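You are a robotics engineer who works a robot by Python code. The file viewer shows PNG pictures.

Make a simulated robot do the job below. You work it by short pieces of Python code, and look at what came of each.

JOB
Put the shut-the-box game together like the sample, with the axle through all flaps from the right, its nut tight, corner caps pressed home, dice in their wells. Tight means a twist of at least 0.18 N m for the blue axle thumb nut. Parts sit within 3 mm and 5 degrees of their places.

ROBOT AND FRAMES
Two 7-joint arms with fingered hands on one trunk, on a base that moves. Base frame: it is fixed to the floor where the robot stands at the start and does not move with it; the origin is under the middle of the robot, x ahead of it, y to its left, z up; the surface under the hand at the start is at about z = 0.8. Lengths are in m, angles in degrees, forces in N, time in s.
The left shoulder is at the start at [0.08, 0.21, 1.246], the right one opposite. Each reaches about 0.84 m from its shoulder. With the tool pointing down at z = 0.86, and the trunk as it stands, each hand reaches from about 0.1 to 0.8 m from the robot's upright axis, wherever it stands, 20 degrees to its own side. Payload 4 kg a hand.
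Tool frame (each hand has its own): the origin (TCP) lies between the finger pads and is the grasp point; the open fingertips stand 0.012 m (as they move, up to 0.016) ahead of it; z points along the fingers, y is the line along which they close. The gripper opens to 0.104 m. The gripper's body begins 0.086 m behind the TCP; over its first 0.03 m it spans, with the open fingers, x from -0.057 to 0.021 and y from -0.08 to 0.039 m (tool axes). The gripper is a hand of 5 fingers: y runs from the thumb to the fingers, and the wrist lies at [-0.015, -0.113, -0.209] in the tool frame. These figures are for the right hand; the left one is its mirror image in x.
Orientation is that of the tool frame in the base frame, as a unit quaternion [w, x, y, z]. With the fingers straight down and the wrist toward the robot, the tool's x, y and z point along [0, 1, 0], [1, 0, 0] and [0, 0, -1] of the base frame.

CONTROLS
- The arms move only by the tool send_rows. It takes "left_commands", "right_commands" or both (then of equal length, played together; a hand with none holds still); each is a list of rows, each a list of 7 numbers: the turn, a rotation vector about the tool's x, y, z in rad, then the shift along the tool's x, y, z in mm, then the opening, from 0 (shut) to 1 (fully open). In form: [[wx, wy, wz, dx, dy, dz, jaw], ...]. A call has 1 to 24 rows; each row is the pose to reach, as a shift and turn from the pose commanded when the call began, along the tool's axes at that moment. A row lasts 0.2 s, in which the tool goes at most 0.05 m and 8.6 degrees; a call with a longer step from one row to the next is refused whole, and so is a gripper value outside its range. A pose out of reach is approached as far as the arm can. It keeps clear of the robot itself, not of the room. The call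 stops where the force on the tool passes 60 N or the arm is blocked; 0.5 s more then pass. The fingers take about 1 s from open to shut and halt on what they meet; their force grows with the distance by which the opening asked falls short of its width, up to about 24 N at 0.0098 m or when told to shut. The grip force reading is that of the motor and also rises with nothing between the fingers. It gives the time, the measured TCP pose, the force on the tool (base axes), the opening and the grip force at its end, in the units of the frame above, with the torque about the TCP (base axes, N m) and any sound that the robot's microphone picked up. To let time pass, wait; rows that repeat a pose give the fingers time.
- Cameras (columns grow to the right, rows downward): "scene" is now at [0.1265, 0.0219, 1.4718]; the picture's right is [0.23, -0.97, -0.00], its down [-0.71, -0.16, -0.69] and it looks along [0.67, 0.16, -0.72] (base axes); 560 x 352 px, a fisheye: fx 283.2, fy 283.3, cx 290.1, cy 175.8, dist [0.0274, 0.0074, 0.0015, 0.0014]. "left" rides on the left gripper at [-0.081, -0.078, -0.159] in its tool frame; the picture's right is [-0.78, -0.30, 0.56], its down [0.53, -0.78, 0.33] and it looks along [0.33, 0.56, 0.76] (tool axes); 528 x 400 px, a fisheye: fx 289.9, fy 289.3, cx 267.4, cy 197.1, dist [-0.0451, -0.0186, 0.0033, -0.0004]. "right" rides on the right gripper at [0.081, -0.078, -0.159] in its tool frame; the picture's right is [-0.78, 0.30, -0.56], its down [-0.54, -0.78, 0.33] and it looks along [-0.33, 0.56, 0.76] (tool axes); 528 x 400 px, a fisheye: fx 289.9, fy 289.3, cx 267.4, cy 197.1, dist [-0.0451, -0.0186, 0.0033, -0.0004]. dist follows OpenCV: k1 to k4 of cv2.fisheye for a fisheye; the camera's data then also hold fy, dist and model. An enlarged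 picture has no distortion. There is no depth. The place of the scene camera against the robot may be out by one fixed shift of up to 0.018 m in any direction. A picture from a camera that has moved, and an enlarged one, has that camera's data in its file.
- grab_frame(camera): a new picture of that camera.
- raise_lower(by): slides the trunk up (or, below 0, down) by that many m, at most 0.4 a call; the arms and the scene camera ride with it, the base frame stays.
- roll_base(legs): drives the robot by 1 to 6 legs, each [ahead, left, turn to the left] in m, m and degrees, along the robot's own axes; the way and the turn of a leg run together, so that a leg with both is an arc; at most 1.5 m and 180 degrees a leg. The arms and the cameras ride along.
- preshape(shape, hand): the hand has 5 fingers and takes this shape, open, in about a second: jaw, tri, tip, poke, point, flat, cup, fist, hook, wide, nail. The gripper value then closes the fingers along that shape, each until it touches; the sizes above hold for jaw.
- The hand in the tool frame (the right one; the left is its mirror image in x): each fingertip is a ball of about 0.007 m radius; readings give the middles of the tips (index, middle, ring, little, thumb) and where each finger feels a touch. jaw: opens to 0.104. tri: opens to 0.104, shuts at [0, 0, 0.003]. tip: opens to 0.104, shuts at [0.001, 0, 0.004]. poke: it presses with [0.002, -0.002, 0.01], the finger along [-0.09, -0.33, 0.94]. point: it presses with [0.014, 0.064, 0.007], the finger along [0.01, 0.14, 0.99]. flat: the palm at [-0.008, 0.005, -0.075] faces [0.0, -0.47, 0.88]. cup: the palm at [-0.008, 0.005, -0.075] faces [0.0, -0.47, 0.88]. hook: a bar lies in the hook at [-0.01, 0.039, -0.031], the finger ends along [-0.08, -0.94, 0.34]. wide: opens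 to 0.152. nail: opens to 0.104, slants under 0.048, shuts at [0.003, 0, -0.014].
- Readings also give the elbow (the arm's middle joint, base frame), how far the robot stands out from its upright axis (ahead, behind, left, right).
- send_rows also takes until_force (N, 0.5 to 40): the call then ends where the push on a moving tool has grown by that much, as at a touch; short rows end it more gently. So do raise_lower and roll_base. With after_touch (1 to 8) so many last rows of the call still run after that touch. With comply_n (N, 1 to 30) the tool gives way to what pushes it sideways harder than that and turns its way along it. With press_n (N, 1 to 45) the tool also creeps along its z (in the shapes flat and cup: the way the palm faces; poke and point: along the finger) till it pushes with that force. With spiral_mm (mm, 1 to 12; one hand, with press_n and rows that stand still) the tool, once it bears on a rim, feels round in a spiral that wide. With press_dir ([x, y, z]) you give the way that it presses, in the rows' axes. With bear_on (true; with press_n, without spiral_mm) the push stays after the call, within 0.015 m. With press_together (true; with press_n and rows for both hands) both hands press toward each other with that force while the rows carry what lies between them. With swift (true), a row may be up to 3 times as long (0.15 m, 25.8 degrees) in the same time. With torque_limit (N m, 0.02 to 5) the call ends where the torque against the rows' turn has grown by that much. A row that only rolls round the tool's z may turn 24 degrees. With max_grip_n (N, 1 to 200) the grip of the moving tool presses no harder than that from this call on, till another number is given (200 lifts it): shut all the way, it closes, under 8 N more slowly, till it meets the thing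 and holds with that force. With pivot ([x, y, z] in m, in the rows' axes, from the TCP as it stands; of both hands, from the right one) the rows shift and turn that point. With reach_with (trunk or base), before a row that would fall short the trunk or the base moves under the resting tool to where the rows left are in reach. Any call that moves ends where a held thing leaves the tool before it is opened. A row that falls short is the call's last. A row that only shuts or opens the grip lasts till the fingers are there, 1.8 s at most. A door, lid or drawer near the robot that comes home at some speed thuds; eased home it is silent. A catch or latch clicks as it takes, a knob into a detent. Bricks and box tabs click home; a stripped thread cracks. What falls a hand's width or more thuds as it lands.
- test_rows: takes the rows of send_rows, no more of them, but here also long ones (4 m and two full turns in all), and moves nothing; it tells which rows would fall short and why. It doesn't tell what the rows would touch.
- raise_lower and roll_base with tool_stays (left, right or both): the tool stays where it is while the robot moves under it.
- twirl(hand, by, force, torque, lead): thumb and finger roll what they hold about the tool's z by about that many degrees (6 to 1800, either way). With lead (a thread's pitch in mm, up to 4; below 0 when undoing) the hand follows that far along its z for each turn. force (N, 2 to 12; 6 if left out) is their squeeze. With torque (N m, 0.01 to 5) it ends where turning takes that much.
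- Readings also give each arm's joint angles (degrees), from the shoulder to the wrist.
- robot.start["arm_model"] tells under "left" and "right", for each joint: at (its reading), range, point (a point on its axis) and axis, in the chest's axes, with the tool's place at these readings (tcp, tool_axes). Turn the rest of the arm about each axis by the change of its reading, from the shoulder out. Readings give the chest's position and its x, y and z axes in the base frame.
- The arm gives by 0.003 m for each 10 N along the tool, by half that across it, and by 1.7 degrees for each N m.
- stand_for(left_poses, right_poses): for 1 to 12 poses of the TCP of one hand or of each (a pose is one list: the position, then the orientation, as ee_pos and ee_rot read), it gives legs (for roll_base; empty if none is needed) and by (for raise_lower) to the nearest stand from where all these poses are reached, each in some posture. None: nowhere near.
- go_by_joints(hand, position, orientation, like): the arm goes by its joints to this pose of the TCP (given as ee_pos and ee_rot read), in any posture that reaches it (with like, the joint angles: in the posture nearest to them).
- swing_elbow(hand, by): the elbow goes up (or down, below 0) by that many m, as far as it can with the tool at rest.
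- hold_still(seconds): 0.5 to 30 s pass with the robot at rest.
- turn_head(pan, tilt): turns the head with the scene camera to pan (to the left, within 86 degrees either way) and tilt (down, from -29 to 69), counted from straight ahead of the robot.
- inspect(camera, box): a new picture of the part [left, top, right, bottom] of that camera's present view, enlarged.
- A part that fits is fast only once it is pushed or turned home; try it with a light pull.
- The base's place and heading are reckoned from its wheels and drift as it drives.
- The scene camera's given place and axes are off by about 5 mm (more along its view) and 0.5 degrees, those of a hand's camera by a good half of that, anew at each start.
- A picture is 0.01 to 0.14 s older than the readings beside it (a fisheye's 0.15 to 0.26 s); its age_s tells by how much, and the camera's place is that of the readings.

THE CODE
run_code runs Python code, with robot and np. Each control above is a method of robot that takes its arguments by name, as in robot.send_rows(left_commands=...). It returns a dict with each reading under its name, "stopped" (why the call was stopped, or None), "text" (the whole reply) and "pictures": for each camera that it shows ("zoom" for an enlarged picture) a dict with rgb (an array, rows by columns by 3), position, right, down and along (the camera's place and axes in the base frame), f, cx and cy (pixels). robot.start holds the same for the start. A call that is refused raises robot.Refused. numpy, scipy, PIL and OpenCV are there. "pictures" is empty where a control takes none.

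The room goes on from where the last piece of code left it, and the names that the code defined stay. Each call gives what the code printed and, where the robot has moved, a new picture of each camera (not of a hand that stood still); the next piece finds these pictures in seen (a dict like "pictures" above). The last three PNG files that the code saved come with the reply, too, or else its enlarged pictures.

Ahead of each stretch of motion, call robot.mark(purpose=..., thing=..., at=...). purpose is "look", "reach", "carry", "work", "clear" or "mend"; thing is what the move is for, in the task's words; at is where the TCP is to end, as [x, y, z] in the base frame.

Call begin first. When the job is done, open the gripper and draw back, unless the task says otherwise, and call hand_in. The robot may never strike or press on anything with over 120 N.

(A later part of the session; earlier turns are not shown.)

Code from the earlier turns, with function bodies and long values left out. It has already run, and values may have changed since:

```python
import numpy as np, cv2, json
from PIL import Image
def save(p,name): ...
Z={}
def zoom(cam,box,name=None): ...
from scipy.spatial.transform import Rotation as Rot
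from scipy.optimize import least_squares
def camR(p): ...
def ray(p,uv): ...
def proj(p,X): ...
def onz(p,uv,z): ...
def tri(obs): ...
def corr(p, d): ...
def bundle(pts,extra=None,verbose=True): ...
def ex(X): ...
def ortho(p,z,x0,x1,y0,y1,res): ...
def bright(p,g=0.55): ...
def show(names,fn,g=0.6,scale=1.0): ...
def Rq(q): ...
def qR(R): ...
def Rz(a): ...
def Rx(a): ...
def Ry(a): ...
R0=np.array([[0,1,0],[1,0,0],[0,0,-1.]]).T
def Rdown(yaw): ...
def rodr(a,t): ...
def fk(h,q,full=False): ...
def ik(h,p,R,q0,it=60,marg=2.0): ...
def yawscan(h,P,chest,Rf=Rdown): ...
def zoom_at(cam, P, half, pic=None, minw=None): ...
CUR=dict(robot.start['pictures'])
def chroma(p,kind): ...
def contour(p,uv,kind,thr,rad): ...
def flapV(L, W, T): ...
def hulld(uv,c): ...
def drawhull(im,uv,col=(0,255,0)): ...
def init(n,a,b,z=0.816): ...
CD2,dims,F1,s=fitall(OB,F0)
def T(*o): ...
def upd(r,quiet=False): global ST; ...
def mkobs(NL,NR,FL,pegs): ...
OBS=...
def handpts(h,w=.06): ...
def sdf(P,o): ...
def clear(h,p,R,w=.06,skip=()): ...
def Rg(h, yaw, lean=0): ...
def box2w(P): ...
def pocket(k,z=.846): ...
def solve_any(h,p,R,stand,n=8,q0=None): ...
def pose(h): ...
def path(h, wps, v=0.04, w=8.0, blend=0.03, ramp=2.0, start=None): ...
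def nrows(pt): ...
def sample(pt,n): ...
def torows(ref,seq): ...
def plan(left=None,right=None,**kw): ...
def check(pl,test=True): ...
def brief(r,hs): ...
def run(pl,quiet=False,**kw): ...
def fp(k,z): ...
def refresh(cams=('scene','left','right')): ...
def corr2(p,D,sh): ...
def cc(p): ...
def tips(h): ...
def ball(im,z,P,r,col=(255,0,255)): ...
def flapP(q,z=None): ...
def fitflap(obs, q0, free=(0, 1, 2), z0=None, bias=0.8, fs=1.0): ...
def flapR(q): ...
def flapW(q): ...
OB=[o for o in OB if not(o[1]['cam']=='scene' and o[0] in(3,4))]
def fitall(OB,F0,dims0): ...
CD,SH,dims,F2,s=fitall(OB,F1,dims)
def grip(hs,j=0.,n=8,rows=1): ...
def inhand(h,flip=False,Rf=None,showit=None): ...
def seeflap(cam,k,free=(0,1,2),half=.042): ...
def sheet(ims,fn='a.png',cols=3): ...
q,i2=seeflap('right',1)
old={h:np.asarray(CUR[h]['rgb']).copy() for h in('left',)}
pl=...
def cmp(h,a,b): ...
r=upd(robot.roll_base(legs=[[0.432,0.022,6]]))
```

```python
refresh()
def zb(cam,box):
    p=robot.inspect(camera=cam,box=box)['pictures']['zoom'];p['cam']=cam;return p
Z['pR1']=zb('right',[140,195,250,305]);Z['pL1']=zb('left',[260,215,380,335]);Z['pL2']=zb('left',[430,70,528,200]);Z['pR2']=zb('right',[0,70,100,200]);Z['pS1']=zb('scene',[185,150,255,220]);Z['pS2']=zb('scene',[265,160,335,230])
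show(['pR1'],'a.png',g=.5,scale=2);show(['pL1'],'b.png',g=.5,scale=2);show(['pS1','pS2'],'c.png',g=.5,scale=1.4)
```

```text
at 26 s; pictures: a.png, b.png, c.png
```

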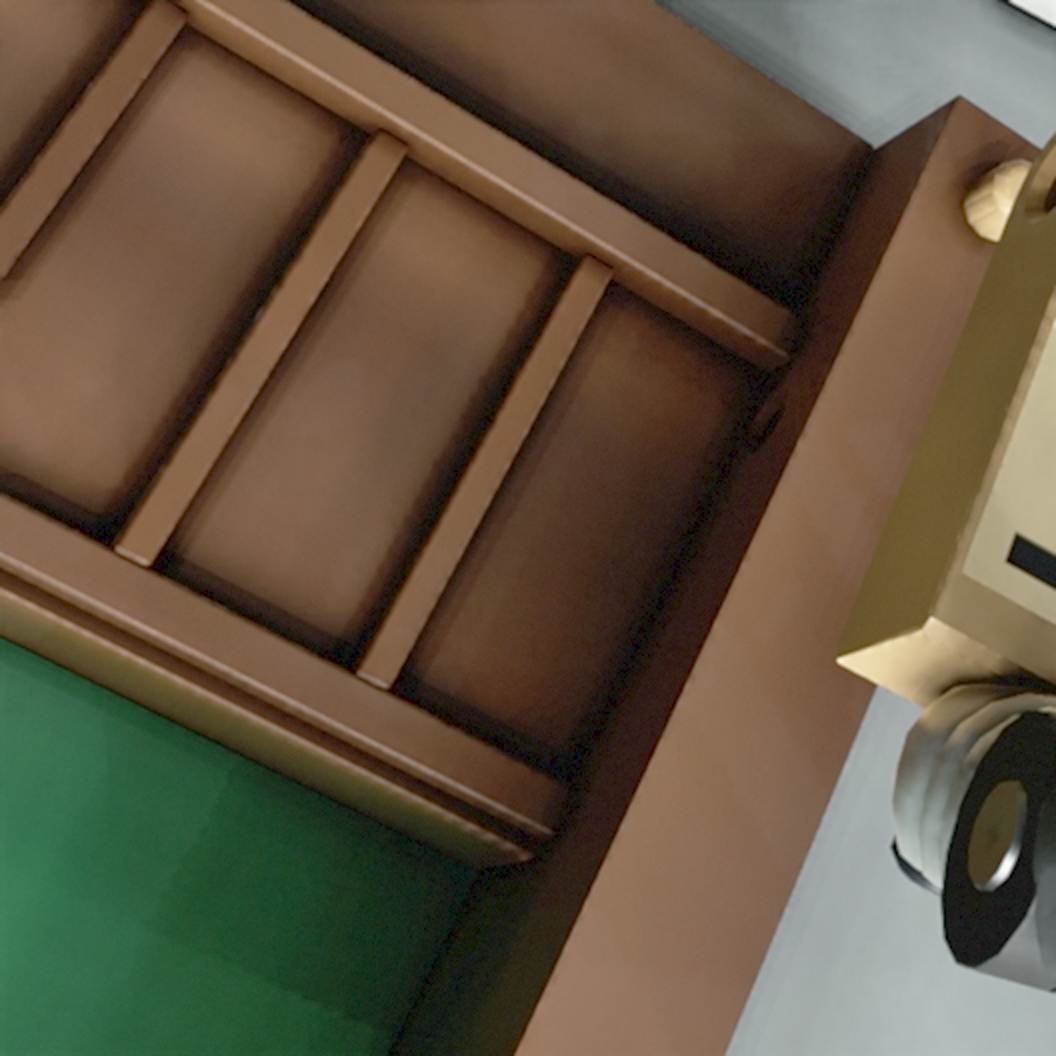

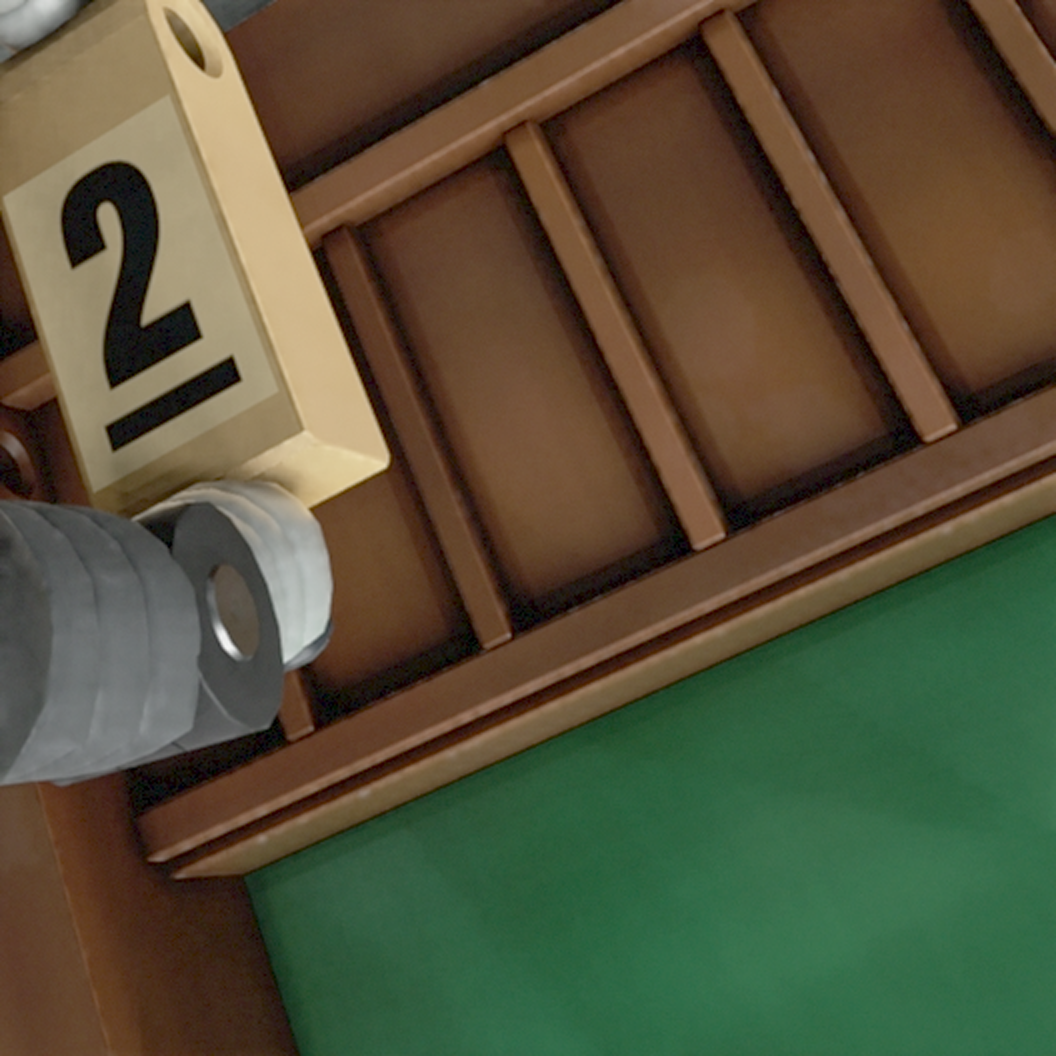

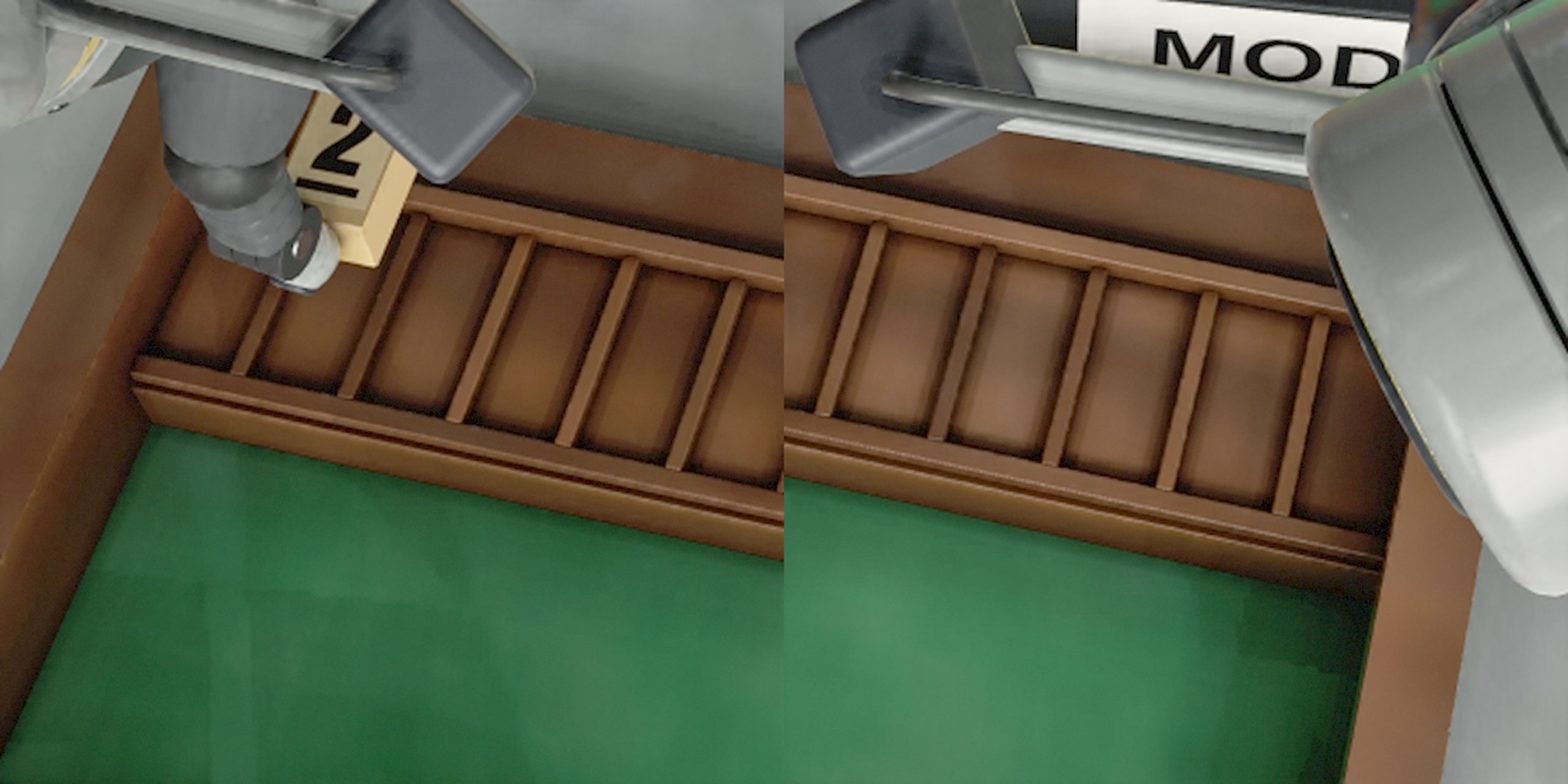

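```python
def u2(u,v,s,off=0): return np.array([(u-off+.5)/s-.5,(v+.5)/s-.5])
M=[]  # (pic, divider, end(+1 far), side(+1 left), uv)
for j,e,sd,u,v in[(11,1,1,587,256),(11,1,-1,613,268),(11,-1,1,357,675),(11,-1,-1,388,689),(10,1,1,381,130),(10,1,-1,407,145),(10,-1,1,115,549),(10,-1,-1,148,566),(9,1,-1,188,13)]:M.append(('pR1',j,e,sd,u2(u,v,2)))
for j,e,sd,u,v in[(2,1,1,324,236),(2,1,-1,349,224),(2,-1,1,484,648),(2,-1,-1,513,636),(3,1,1,505,133),(3,1,-1,532,120),(3,-1,1,696,550),(3,-1,-1,727,536),(4,1,1,701,21),(4,1,-1,730,9),(4,-1,1,926,442),(4,-1,-1,958,428),(1,-1,1,289,741),(1,-1,-1,315,731)]:M.append(('pL1',j,e,sd,u2(u,v,2)))
for j,e,u,v in[(1,-1,238,374),(2,-1,346,397),(3,-1,455,421),(4,-1,564,445),(5,-1,675,469),(2,1,420,214),(3,1,524,236),(4,1,631,258),(5,1,737,280)]:M.append(('pS1',j,e,0,u2(u,v,1.4)))
for j,e,u,v in[(7,-1,823,414),(8,-1,937,439),(9,-1,1051,464),(10,-1,1166,489),(11,-1,1281,514),(7,1,878,223),(8,1,988,245),(9,1,1099,268),(10,1,1210,292),(11,1,1321,316)]:M.append(('pS2',j,e,0,u2(u,v,1.4,784)))
def f(x):
    bx,by,yaw,zd,P,Lp,hw=x[:7];res=[]
    for n,j,e,sd,uv in M:
        X=np.array([bx,by,0])+Rz(np.degrees(yaw))@[e*Lp/2,(6-j)*P+sd*hw,zd];q=cc(Z[n])
        if n[1]=='S':q['position']=q['position']+x[7:10]
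        if n[1]=='R':q['position']=q['position']+x[10:13]
        if n[1]=='L':q['position']=q['position']-x[10:13]
        res+=list(proj(q,X)-uv)
    return np.r_[res,x[7:10]/.002,x[10:13]/.0005]
s=least_squares(f,np.r_[.835,.21,.02,.835,.0266,.054,.0015,np.zeros(6)],x_scale=.01);print(s.x,np.degrees(s.x[2]),np.std(s.fun));print(np.round(s.fun,1))
BOX=dict(x=s.x[0],y=s.x[1],yaw=np.degrees(s.x[2]),zd=s.x[3],P=s.x[4],Lp=s.x[5],hw=s.x[6])
def b2w(P,B=None):
    B=B or BOX;return np.asarray(P,float)@Rz(B['yaw']).T+[B['x'],B['y'],0]
def w2b(P,B=None):
    B=B or BOX;return (np.asarray(P,float)-[B['x'],B['y'],0])@Rz(B['yaw'])
def onplane_b(p,uv,axis,val):
    o,d=ray(cc(p),uv);ob=w2b(o);db=d@Rz(BOX['yaw']);return ob+db*(val-ob[axis])/db[axis]
yw=6*BOX['P']-BOX['hw']
for nm,uv in dict(backfront=(789,357),backback=(797,316),frin=(568,785),frout=(553,835),floorfront=(533,856),felt=(480,870),hole=(765,422),backfloor=(875,150),walltop=(958,97)).items():print('R',nm,onplane_b(Z['pR1'],u2(*uv,2),1,-yw))
for nm,uv in dict(backfront=(0,399),frin=(138,820),frout=(150,862),floorfront=(174,877),felt=(243,875),hole=(8,465)).items():print('L',nm,onplane_b(Z['pL1'],u2(*uv,2),1,yw))
```

```text
[ 0.8267  0.2044  0.0139  0.8371  0.0269  0.0522  0.0018  0.0009  0.0011 -0.0003 -0.     -0.0006 -0.0004] 0.7962472805395708 0.730851847064309
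[ 0.  -0.7  0.2  1.2  0.3 -0.7  0.1  0.2 -0.7 -0.3  0.3  0.7  0.  -0.2  0.  -0.2 -0.1  0.3 -0.8  1.  -1.6  0.5  0.9  0.4 -0.1  0.1 -0.1  0.8 -1.1  0.2  1.
 -0.5  0.1 -0.4 -0.1  1.2 -1.2 -0.4  1.1 -0.7  1.  -1.2  0.3  0.2 -0.2 -0.7 -0.5  0.3 -0.7  0.5 -1.1  0.  -0.8 -0.2 -1.3 -0.4  1.2 -0.2  1.9 -0.2  1.  -0.2
  1.4 -0.1 -0.6  0.6 -1.3  0.2 -1.3 -0.1 -1.3 -0.2 -0.6 -0.2  1.6 -0.   1.   0.5  0.4  0.5  0.3 -0.2  0.9 -0.6  0.5  0.5 -0.2 -0.  -1.2 -0.7]
R backfront [ 0.029  -0.1598  0.8357]
R backback [ 0.0362 -0.1598  0.8313]
R frin [-0.0245 -0.1598  0.8296]
R frout [-0.0304 -0.1598  0.8326]
R floorfront [-0.0325 -0.1598  0.8293]
R felt [-0.0329 -0.1598  0.8128]
R hole [ 0.0194 -0.1598  0.8381]
R backfloor [ 0.062  -0.1598  0.8307]
R walltop [ 0.0619 -0.1598  0.853 ]
L backfront [0.0282 0.1598 0.8381]
L frin [-0.0264  0.1598  0.8343]
L frout [-0.0312  0.1598  0.8344]
L floorfront [-0.033   0.1598  0.83  ]
L felt [-0.0333  0.1598  0.8134]
L hole [0.0185 0.1598 0.8407]
at 26 s; pictures: none, as the robot has not moved
```

```python
def rect(z,q,zoff,res=.0001,half=(.03,.015)):
    xs=np.arange(half[0],-half[0],-res);ys=np.arange(half[1],-half[1],-res)
    G=np.stack([*np.meshgrid(xs,ys,indexing='ij'),np.full((len(xs),len(ys)),zoff-dims[2]/2)],-1)@flapR(q).T+[q[0],q[1],q[3]+dims[2]/2]
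    uv=proj(cc(z),G).astype(np.float32);return cv2.remap(np.asarray(z['rgb']),uv[...,0],uv[...,1],cv2.INTER_CUBIC)
ims=[];CAL=[]
for k,z,c in OB:
    if z['cam']!='scene' and np.linalg.norm(z['position']-fp(k,.8))<.3:
        q,e=fitflap([(z,c)],F2[k],(0,1,2),.8,bias=.67);print(k,z['cam'],q,e);im=rect(z,q,dims[2]);CAL.append((k,z,q))
        for g in range(0,600,50):cv2.line(im,(0,g),(12,g),(0,255,0),1)
        for g in range(0,300,50):cv2.line(im,(g,0),(g,12),(0,255,0),1)
        ims.append(im)
Image.fromarray(cv2.resize(np.hstack(ims),None,fx=1.3,fy=1.3)).save('a.png')
for im in ims:
    g=cv2.GaussianBlur(im.astype(np.float32),(0,0),1.5);col=g[:,120:180,2].mean(1);d=np.gradient(col)
    pk=[(round(30-i*.1,1),int(d[i])) for i in range(2,598) if abs(d[i])>1.5 and abs(d[i])>=abs(d[i-1]) and abs(d[i])>abs(d[i+1])];print(pk)
    i0=[i for i in range(440,540) if col[i]==col[440:540].min()][0];row=g[i0-4:i0+5,:,2].mean(0);d=np.gradient(row)
    print('   ',[(round(15-i*.1,1),int(d[i])) for i in range(2,298) if abs(d[i])>1.5 and abs(d[i])>=abs(d[i-1]) and abs(d[i])>abs(d[i+1])])
```

```text
2 left [  0.5636   0.1399 -89.8717   0.8      0.       0.    ] 0.3393981328792802
1 right [ 0.5995 -0.0727 92.7049  0.8     0.      0.    ] 0.27227623768095555
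2 left [  0.5662   0.1392 -89.9127   0.8      0.       0.    ] 0.41565708431418524
1 right [ 0.6013 -0.0711 92.6888  0.8     0.      0.    ] 0.5070557418601583
[(25.4, -3), (24.3, -1), (23.4, -3), (22.8, 12), (22.3, -3), (20.6, -4), (17.9, -2), (9.0, 9), (6.3, -18), (2.7, 5), (-1.4, 6), (-7.5, 1), (-9.8, -13), (-13.5, 27), (-16.2, -25), (-18.7, 28), (-21.1, -10), (-25.1, -13), (-26.4, -2), (-29.5, -2)]
    [(13.2, -4), (11.8, -4), (10.8, 12), (10.1, 14), (7.1, -24), (-7.0, 25), (-9.9, -9), (-10.6, 11), (-14.6, -2)]
[(25.5, -2), (24.5, -1), (23.6, -3), (23.1, 5), (22.6, -6), (18.2, 1), (9.2, 20), (6.6, -14), (4.7, -4), (1.3, 4), (-13.4, 21), (-16.1, -28), (-18.6, 31), (-21.0, -20), (-25.0, 6), (-26.3, -1), (-29.2, -1), (-29.7, -1)]
    [(14.6, 3), (10.8, -15), (9.9, 14), (6.9, -29), (-7.3, 30), (-10.2, -19), (-10.9, -10), (-11.8, 4), (-13.2, 4)]
[(26.4, -2), (22.9, -2), (22.3, 11), (21.7, -2), (20.7, -2), (9.1, 7), (6.4, -13), (2.8, 4), (-1.3, 4), (-9.7, -10), (-13.5, 20), (-14.1, -1), (-16.2, -18), (-18.7, 20), (-19.3, -1), (-21.1, -7), (-25.2, -10)]
    [(14.3, -2), (12.0, -2), (10.9, 7), (10.3, 10), (7.8, 1), (7.2, -18), (-7.0, 20), (-9.9, -8), (-10.7, 12)]
[(23.3, -2), (22.2, -2), (9.4, 15), (6.8, -10), (4.8, -3), (1.5, 4), (-13.3, 16), (-16.1, -23), (-18.6, 25), (-21.0, -17), (-25.1, 1), (-26.5, -1)]
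    [(10.8, -12), (9.9, 11), (7.5, 1), (6.9, -24), (-7.4, 23), (-10.3, -15), (-10.9, -8), (-12.1, 2), (-14.2, 2)]
at 26 s; pictures: a.png
```

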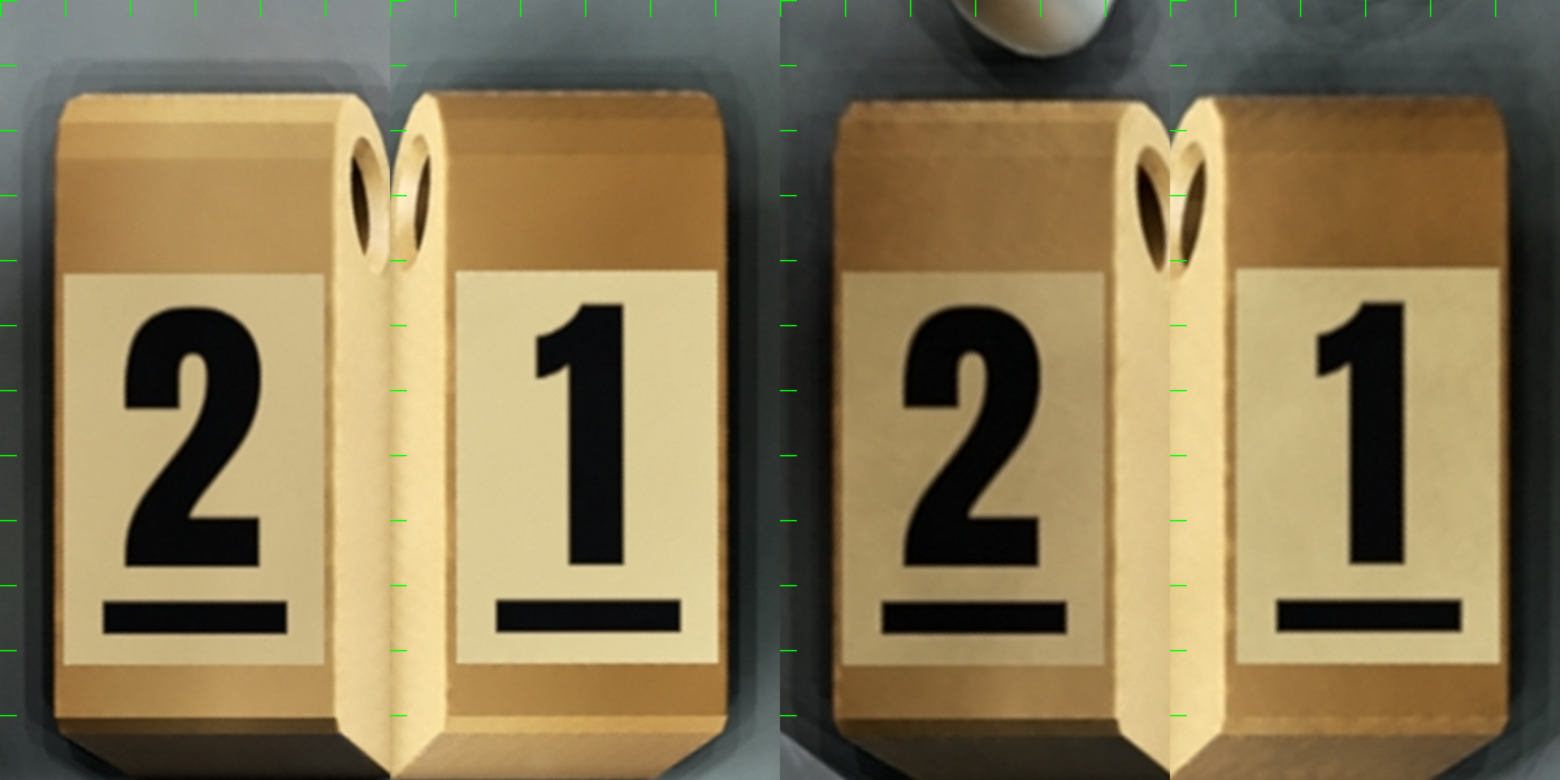

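```python
dims[:3]=[.0518,.0221,.0157]
def prep(z):
    if 'lg' not in z:z['lg']=cv2.GaussianBlur(np.sqrt(np.asarray(z['rgb']).astype(np.float32)+4),(0,0),.9)
    return z['lg']
def seg(a,b,n,pol=0,m=.08):
    a=np.array(a,float);b=np.array(b,float);return [(a+(b-a)*t,(b-a)/np.linalg.norm(b-a),pol) for t in np.linspace(m,1-m,n)]
def search(z,Pw,Tw,pol,N,minG=.12):
    # pol=+1: brighter to the left of the way (seen from above)
    q=cc(z);uv=proj(q,Pw);t=proj(q,Pw+Tw*1e-4)-uv;t/=np.linalg.norm(t,axis=1)[:,None];n=np.c_[t[:,1],-t[:,0]]
    s=np.arange(-N-1,N+1.01,.5);im=prep(z);acc=0
    for o in(-2,0,2):
        G=(uv[:,None]+n[:,None]*s[None,:,None]+t[:,None]*o).astype(np.float32);acc=acc+cv2.remap(im,G[...,0],G[...,1],cv2.INTER_LINEAR,borderMode=cv2.BORDER_REPLICATE)/3
    d=np.gradient(acc,.5,axis=1);g=np.where(pol[:,None]==0,np.linalg.norm(d,axis=2)/1.73,pol[:,None]*d.mean(2))
    gw=g*np.exp(-.5*(s/(N*.9))**2);pk=np.zeros_like(g,bool);pk[:,1:-1]=(g[:,1:-1]>=g[:,:-2])&(g[:,1:-1]>g[:,2:]);gw=np.where(pk,gw,-1)
    i=gw.argmax(1).clip(1,len(s)-2);k=np.arange(len(i));a,b,c=g[k,i-1],g[k,i],g[k,i+1];off=s[i]+.5*np.clip(.5*(a-c)/(a-2*b+c-1e-9),-1,1)
    H,W=im.shape[:2];ok=(gw[k,i]>0)&(b>minG)&(uv>6).all(1)&(uv[:,0]<W-6)&(uv[:,1]<H-6)
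    return uv+n*off[:,None],n,ok
def edgefit(views,model,x0,sig,Ns=(14,8,4,3),minG=.12,prior=None,wt=.35):
    # model(x,z)->Pw,Tw,pol
    x=np.array(x0,float);sig=np.array(sig,float);pr=np.array(x0 if prior is None else prior,float)
    for N in Ns:
        ms=[];xs=x.copy()
        for z in views:
            P,T_,pol=model(x,z,xs);ms.append(search(z,P,T_,pol,N,minG))
        def f(y):
            xx=pr+y*sig;res=[y]
            for z,(m,n,ok) in zip(views,ms):
                r_=((proj(cc(z),model(xx,z,xs)[0])-m)*n).sum(1)[ok]/max(1,N/4);res.append(np.sign(r_)*np.sqrt(np.log1p(r_**2))*wt*2)
            return np.concatenate(res)
        s=least_squares(f,(x-pr)/sig,max_nfev=30);x=pr+s.x*sig
    out=[]
    for z,(m,n,ok) in zip(views,ms):
        uv=proj(cc(z),model(x,z,xs)[0]);r_=((uv-m)*n).sum(1);good=ok&(np.abs(r_)<1.3);im=bright(z,.6).copy()
        for u,g_ in zip(uv,good):cv2.circle(im,tuple(np.round(u*16).astype(int)),20,(0,255,0) if g_ else (255,0,0),-1,cv2.LINE_AA,4)
        out.append((im,int(good.sum())))
    return x,out
def flapmodel(x,z,xs):
    L,W,T=dims[:3];c=(z['position']-np.r_[xs[:2],xs[3]+T/2])@flapR(xs);sd=np.sign(c[1]);h=T/2;E=[]
    for (x0,x1,w_,pol,n1,n2) in[(-.021,.00915,.01003,1,10,8),(-.0186,-.0161,.00707,-1,2,8)]:
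        E+=seg((x0,-w_,h),(x1,-w_,h),n1,pol,.2 if pol<0 else .08)+seg((x1,-w_,h),(x1,w_,h),n2,pol)+seg((x1,w_,h),(x0,w_,h),n1,pol,.2 if pol<0 else .08)+seg((x0,w_,h),(x0,-w_,h),n2,pol)
    if abs(c[1])>W/2+.01:E+=seg((-L/2+.002,sd*W/2,-h+.0003),(L/2-h,sd*W/2,-h+.0003),14)
    E+=seg((-L/2+.002,-sd*W/2,h-.0003),(L/2-h,-sd*W/2,h-.0003),10)
    a=np.arctan2(c[2],c[0]-(L/2-h));a=a-np.pi/2
    E+=seg((L/2-h+h*np.cos(a),-W/2,h*np.sin(a)),(L/2-h+h*np.cos(a),W/2,h*np.sin(a)),6,0,.12) if c[0]<L/2-h else []
    R=flapR(x);return np.array([e[0] for e in E])@R.T+[x[0],x[1],x[3]+h],np.array([e[1] for e in E])@R.T,np.array([e[2] for e in E])
for k,z,q in CAL:
    x,out=edgefit([z],flapmodel,q,[.003,.003,5,.003,5,8]);print(k,z['cam'],x,out[0][1])
HAND={}
def qfrom(C,Rf):
    e=Rot.from_matrix(Rf).as_euler('ZYX',degrees=True);return np.array([C[0],C[1],e[0],C[2]-dims[2]/2,e[1],e[2]])
def held(h,extra=(),sz=.0012):
    p,R=pose(h);t,Rt=HAND[h];C=p+R@t;z=zoom_at(h,C,.045);q0=qfrom(C,R@Rt)
    q,out=edgefit([z,*extra],flapmodel,q0,[.003,.003,4,sz,3,8],Ns=(16,12,8,4,3))
    C=np.r_[q[:2],q[3]+dims[2]/2];t=R.T@(C-p);HAND[h]=(t,R.T@flapR(q))
    print(h,'held',q,'in tool',np.round(t*1000,1),'n',[o[1] for o in out]);return q,[o[0] for o in out]
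HAND['left']=(np.array([0,0,.0075]),R0.T.copy());HAND['right']=(np.array([0,0,.0042]),R0.T.copy())
q,i1=held('left');q,i2=held('right')
def boxmodel(x,z,xs):
    B=dict(BOX,x=x[0],y=x[1],yaw=x[2]);E=[];l=BOX['Lp']/2;w_=BOX['hw']
    for j in range(1,12):
        y=(6-j)*BOX['P'];E+=seg((-l,y-w_,x[3]),(l,y-w_,x[3]),8,1)+seg((l,y+w_,x[3]),(-l,y+w_,x[3]),8,1)+seg((-l,y+w_,x[3]),(-l,y-w_,x[3]),2,1,.35)+seg((l,y-w_,x[3]),(l,y+w_,x[3]),2,1,.35)
    return b2w([e[0] for e in E],B),np.array([e[1] for e in E])@Rz(x[2]).T,np.array([e[2] for e in E])
ims=i1+i2
for n in['pR1','pL1','pS1','pS2']:
    x,out=edgefit([Z[n]],boxmodel,[BOX['x'],BOX['y'],BOX['yaw'],BOX['zd']],[.003,.003,1,.001],Ns=(8,5,3,3));print(n,x,out[0][1]);ims.append(out[0][0])
sheet(ims)
```

```text
2 left [  0.5639   0.1397 -90.0225   0.7992  -0.3904  -0.4113] 86
1 right [ 0.5993 -0.0728 92.9659  0.8003 -0.2766  0.4492] 86
2 left [  0.5661   0.1394 -89.9705   0.8002  -0.0747  -0.57  ] 76
1 right [ 0.6009 -0.0715 92.9314  0.8009 -0.2     0.5909] 76
left held [ 0.8302  0.3037  1.1779  0.8946  0.6867 -0.4014] in tool [-2.4 -1.   7.2] n [84]
right held [ 0.8267  0.046   2.1425  0.919   0.825  -0.2124] in tool [1.2 0.6 3.2] n [83]
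pR1 [0.8267 0.2049 0.8299 0.8368] 48
pL1 [0.8266 0.2042 0.6885 0.8362] 56
pS1 [0.8256 0.2036 0.6451 0.837 ] 87
pS2 [0.8257 0.2034 0.8461 0.8371] 100
at 26 s; pictures: a.png
```

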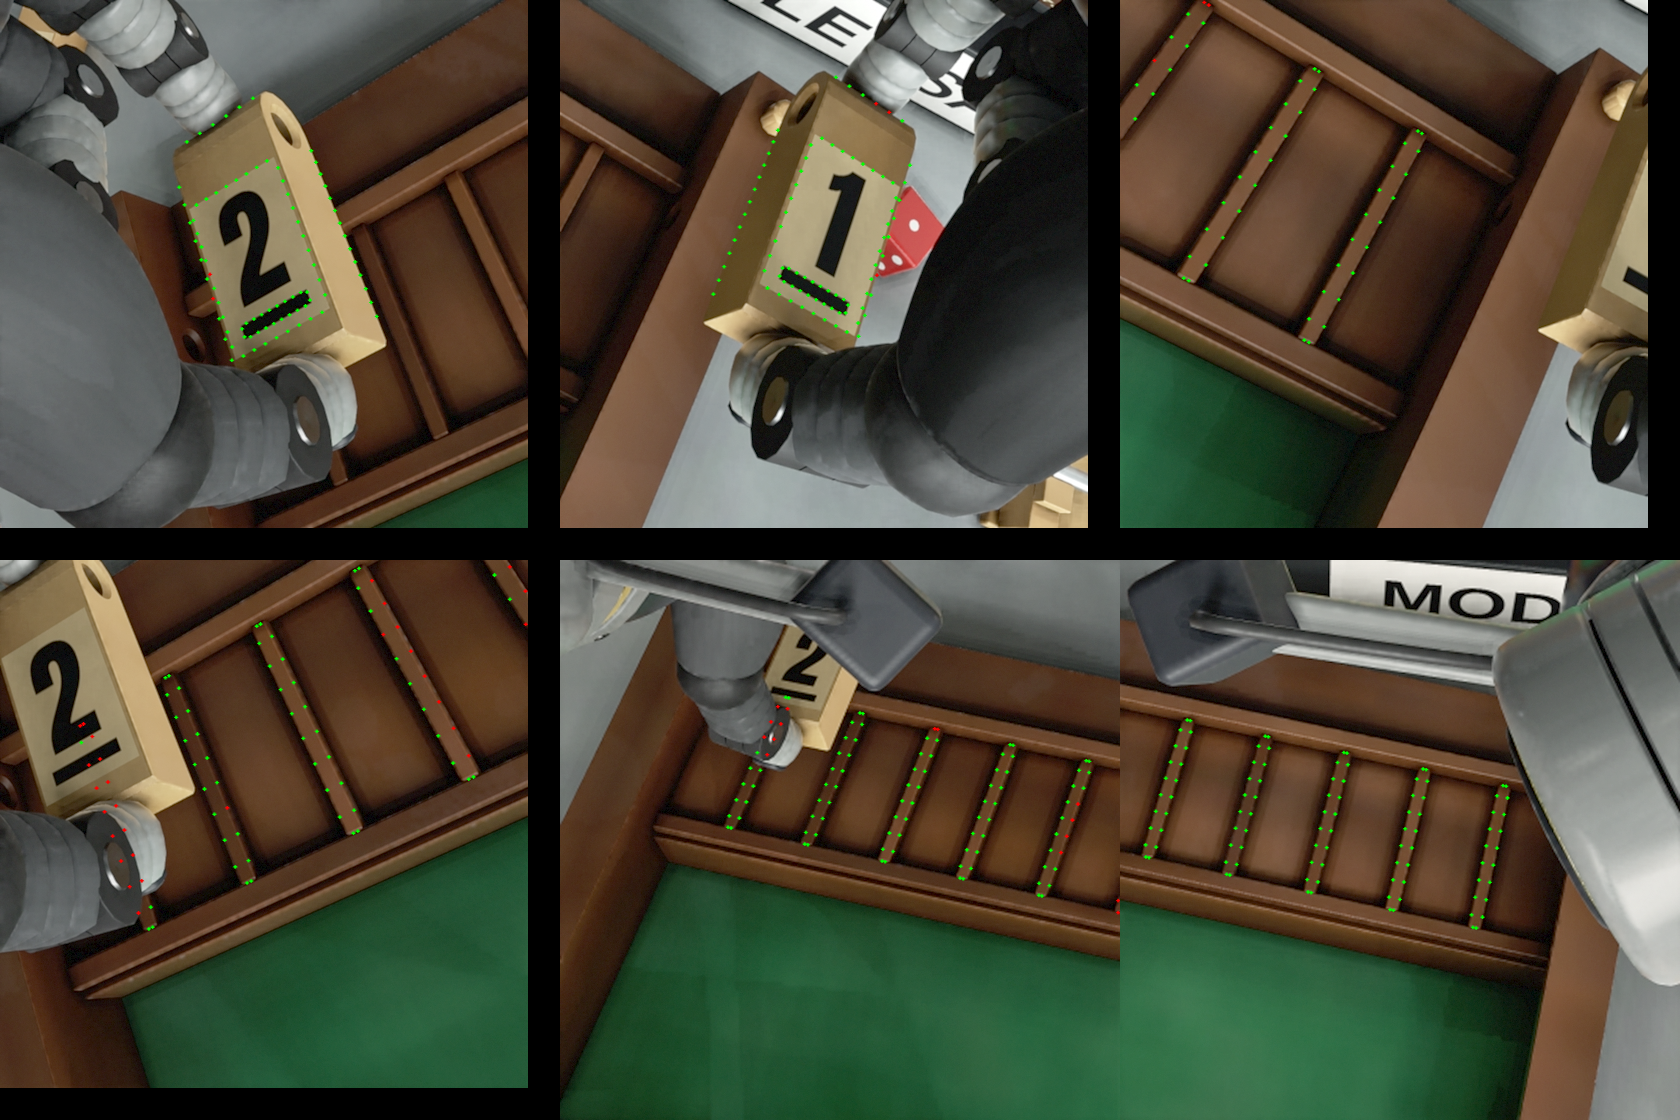

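```python
BOX.update(x=.8266,y=.2045,yaw=.76,zd=.837)
def rebuild():
    global OBS
    OBS=mkobs(np.array([.9245,.1675,.914]),np.array([.976,-.167,.914]),np.array([1.101,.195,1.045]),(b2w([-.064,0,0])[:2],BOX['yaw']))
rebuild()
def slot(k,zu,pitch=-3,B=None,dx=.0003,dy=0):
    B=B or BOX;return b2w([dx,(6.5-k)*B['P']+dy,zu+dims[2]/2],B),Rz(B['yaw'])@Ry(pitch)
def toolfor(h,C,Rf,keeproll=False):
    t,Rt=HAND[h];R=Rf@Rt.T;return C-R@t,R
def seebox(h,k,half=.06):
    sd=np.sign((CUR[h]['position']-b2w([0,(6.5-k)*BOX['P'],0]))@Rz(BOX['yaw'])[:,1])
    z=zoom_at(h,b2w([0,(6.5-k+sd*.8)*BOX['P'],.837]),half)
    x,out=edgefit([z],boxmodel,[BOX['x'],BOX['y'],BOX['yaw'],BOX['zd']],[.003,.003,.25,.0005],Ns=(10,6,4,3))
    B=dict(BOX,x=x[0],y=x[1],yaw=x[2],zd=x[3]);print(h,'box',x,'n',out[0][1]);return B,out[0][0]
def overslot(h,k):
    refresh([h]);q,i1=held(h);B,i2=seebox(h,k);c=w2b([q[0],q[1],q[3]],B)-[0,(6.5-k)*B['P'],B['zd']]
    print('   flap vs pocket mm',np.round(c*1000,2),'yaw',round((q[2]-B['yaw']+180)%360-180,2),'pitch',round(q[4],1),'roll',round(q[5],1))
    return B,i1+[i2]
robot.mark(purpose='carry',thing='flap 2',at=list(slot(2,.831)[0]))
p,R=toolfor('left',*slot(2,.8425))
pl=plan(left=[(p+[0,0,.025],R,None),(p,R,None)],v=.02,blend=.012);check(pl,False);r=run(pl)
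B,ims=overslot('left',2);sheet(ims)
```

```text
left rows 5 clearance ((29, 'tip', 'wall'), 3)
left t 27.0 pos [0.8282, 0.3285, 0.8572] F [-0.4, -0.5, -0.4] w 0.0458 g 7.5 elbow [0.4371, 0.2448, 0.9491] q [12.4, -6.6, 2.1, 113.9, 13.3, -68.5, -19.5]
{'left_touch': [[0.0, 0.0257, 0.0051], None, None, None, [0.0001, -0.0259, 0.0029]], 'right_touch': [[0.0004, 0.0263, 0.0046], None, None, None, [0.0001, -0.0261, 0.0026]], "left joints allow a turn about the tool's z of": [210.0, -100.0]}
  err mm [ 2.4  0.5 -0.5] deg [-0.17  0.04  0.  ]
left held [ 0.8268  0.3252  0.6425  0.842  -2.8055 -0.2489] in tool [-3.3 -2.   7.2] n [82]
left box [0.8289 0.2035 0.8427 0.836 ] n 50
   flap vs pocket mm [-0.37  0.53  6.04] yaw -0.2 pitch -2.8 roll -0.2
at 27 s; pictures: scene, left, a.png
```

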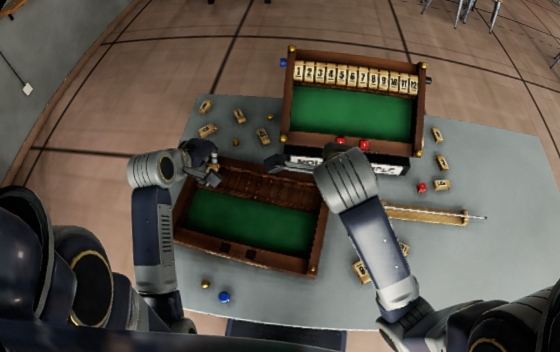

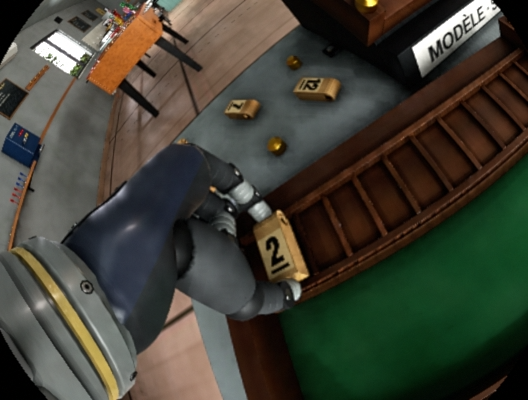

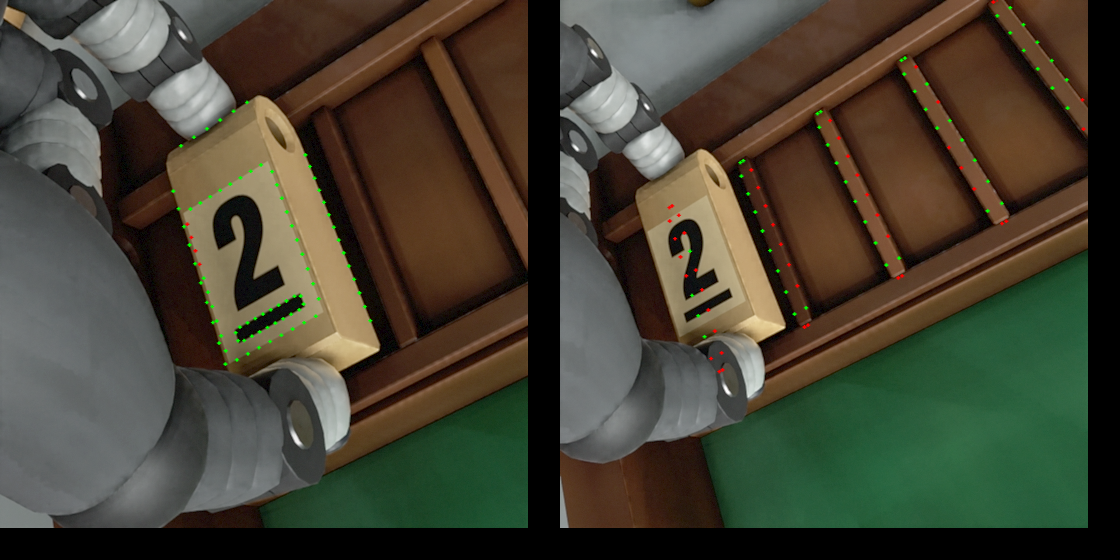

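```python
def rectbox(z,B,y0,y1,x0=-.036,x1=.04,res=.0001,zz=None):
    xs=np.arange(x1,x0,-res);ys=np.arange(y1,y0,-res)
    G=b2w(np.stack([*np.meshgrid(xs,ys,indexing='ij'),np.full((len(xs),len(ys)),zz or B['zd'])],-1),B)
    uv=proj(cc(z),G).astype(np.float32);im=cv2.remap(bright(z,.5),uv[...,0],uv[...,1],cv2.INTER_CUBIC)
    for j in range(0,13):
        for s_ in(-1,1):
            u=int(round((y1-((6-j)*B['P']+s_*B['hw']))/res))
            for v in range(0,im.shape[0],60):cv2.line(im,(u,v),(u,v+8),(0,255,0),1)
    for xx in(-.026,.026):
        v=int(round((x1-xx)/res))
        for u in range(0,im.shape[1],60):cv2.line(im,(u,v),(u+8,v),(0,255,255),1)
    return im
z=zoom_at('left',b2w([0,.07,.837]),.062)
Image.fromarray(rectbox(z,B,.01,.135)).save('a.png')
Image.fromarray(rectbox(Z['pR1'],dict(BOX,x=.8267,y=.2049,yaw=.83,zd=.8368),-.175,-.06)).save('b.png')
CIT={'left':[],'right':[]}
def logcam(h):
    p,R=pose(h);c=CUR[h];t=R.T@(c['position']-p);Rc=R.T@camR(c);CIT[h].append((t,Rc));return t,Rc
refresh()
for h in CIT:
    t,Rc=logcam(h);p0=np.array(robot.start[h+'_ee_pos']);R_=Rq(robot.start[h+'_ee_rot']);c0=robot.start['pictures'][h]
    print(h,t,R_.T@(c0['position']-p0),np.degrees(Rot.from_matrix(Rc@(R_.T@camR(c0)).T).as_rotvec()))
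```

```text
left [-0.0821 -0.0802 -0.1594] [-0.0806 -0.0781 -0.16  ] [ 0.0755 -0.0732  0.1224]
right [ 0.0794 -0.0782 -0.1596] [ 0.0791 -0.0769 -0.1587] [0.0161 0.0684 0.1251]
at 27 s; pictures: a.png, b.png
```

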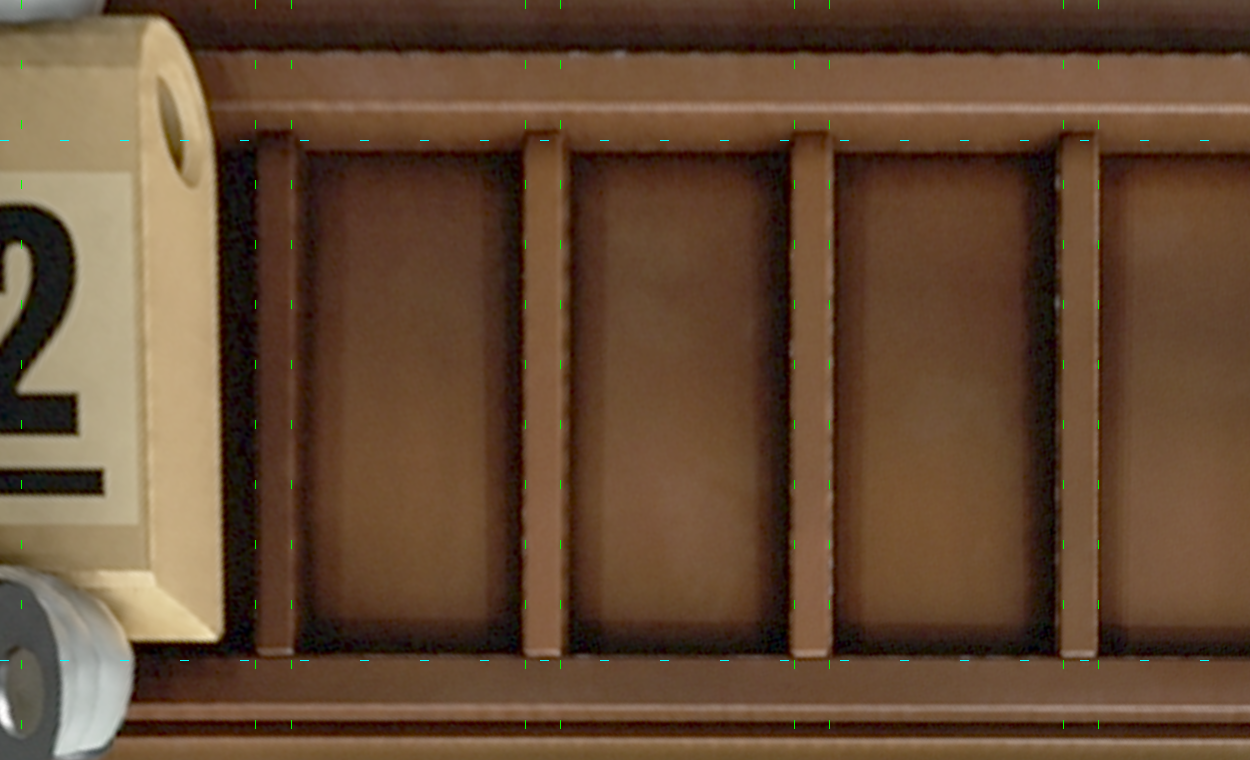

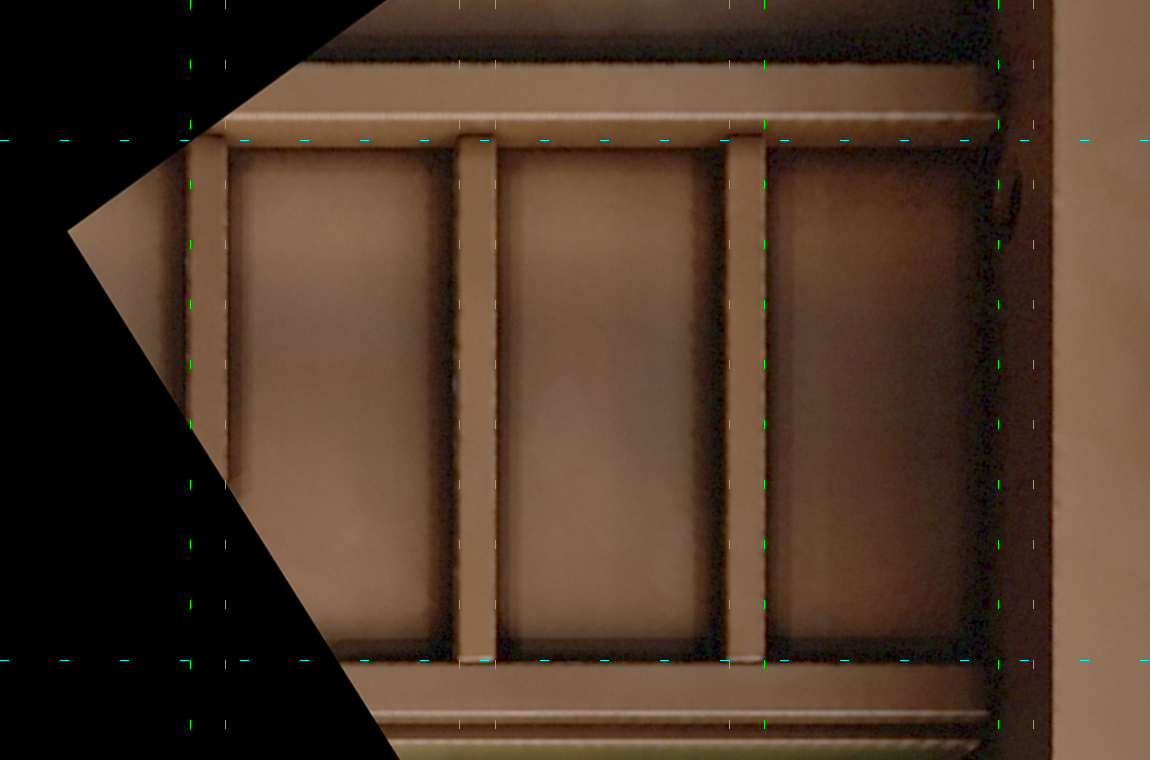

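```python
BOX['hw']=.0019;BOX['Lp']=.0526
x,out=edgefit([Z['L3'],Z['L5'],Z['bL'],Z['bR']],boxmodel,[.8335,.2065,1.4,.837],[.005,.005,1,.0003],Ns=(14,10,6,4,3));print(x,[o[1] for o in out])
ims=[]
for n in['L5','bR']:
    x2,out=edgefit([Z[n]],boxmodel,x,[.002,.002,.3,.0001],Ns=(6,4,3));B0=dict(BOX,x=x2[0],y=x2[1],yaw=x2[2],zd=x2[3]);print(n,x2,out[0][1],'cam',w2b(cc(Z[n])['position'],B0))
    y0,y1=(.075,.125) if n=='L5' else(-.125,-.075)
    ims.append(rectbox(Z[n],B0,y0,y1,-.07,.07,.000125))
x2,out=edgefit([z],boxmodel,[B['x'],B['y'],B['yaw'],.8365],[.002,.002,.3,.0003],Ns=(6,4,3));B1=dict(BOX,x=x2[0],y=x2[1],yaw=x2[2],zd=x2[3]);print(x2,out[0][1],'cam',w2b(cc(z)['position'],B1))
ims.append(rectbox(z,B1,.04,.09,-.07,.07,.000125))
im=np.hstack(ims)
for xx in range(-70,70,5):
    v=int((70-xx)*8);cv2.putText(im,str(xx),(0,v+4),0,.4,(255,255,255));[cv2.line(im,(u,v),(u+10,v),(255,255,255),1) for u in(25,395,795)]
Image.fromarray(im).save('a.png')
```

```text
[0.8339 0.2084 1.1627 0.836 ] [73, 50, 16, 14]
L5 [0.8344 0.2087 1.1366 0.836 ] 56 cam [-0.4676 -0.0332  1.1969]
bR [0.8337 0.207  1.1731 0.836 ] 95 cam [-0.714  -0.1807  1.4694]
[0.8296 0.2035 0.697  0.8356] 83 cam [-0.0924  0.041   1.0124]
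at 27 s; pictures: a.png
```

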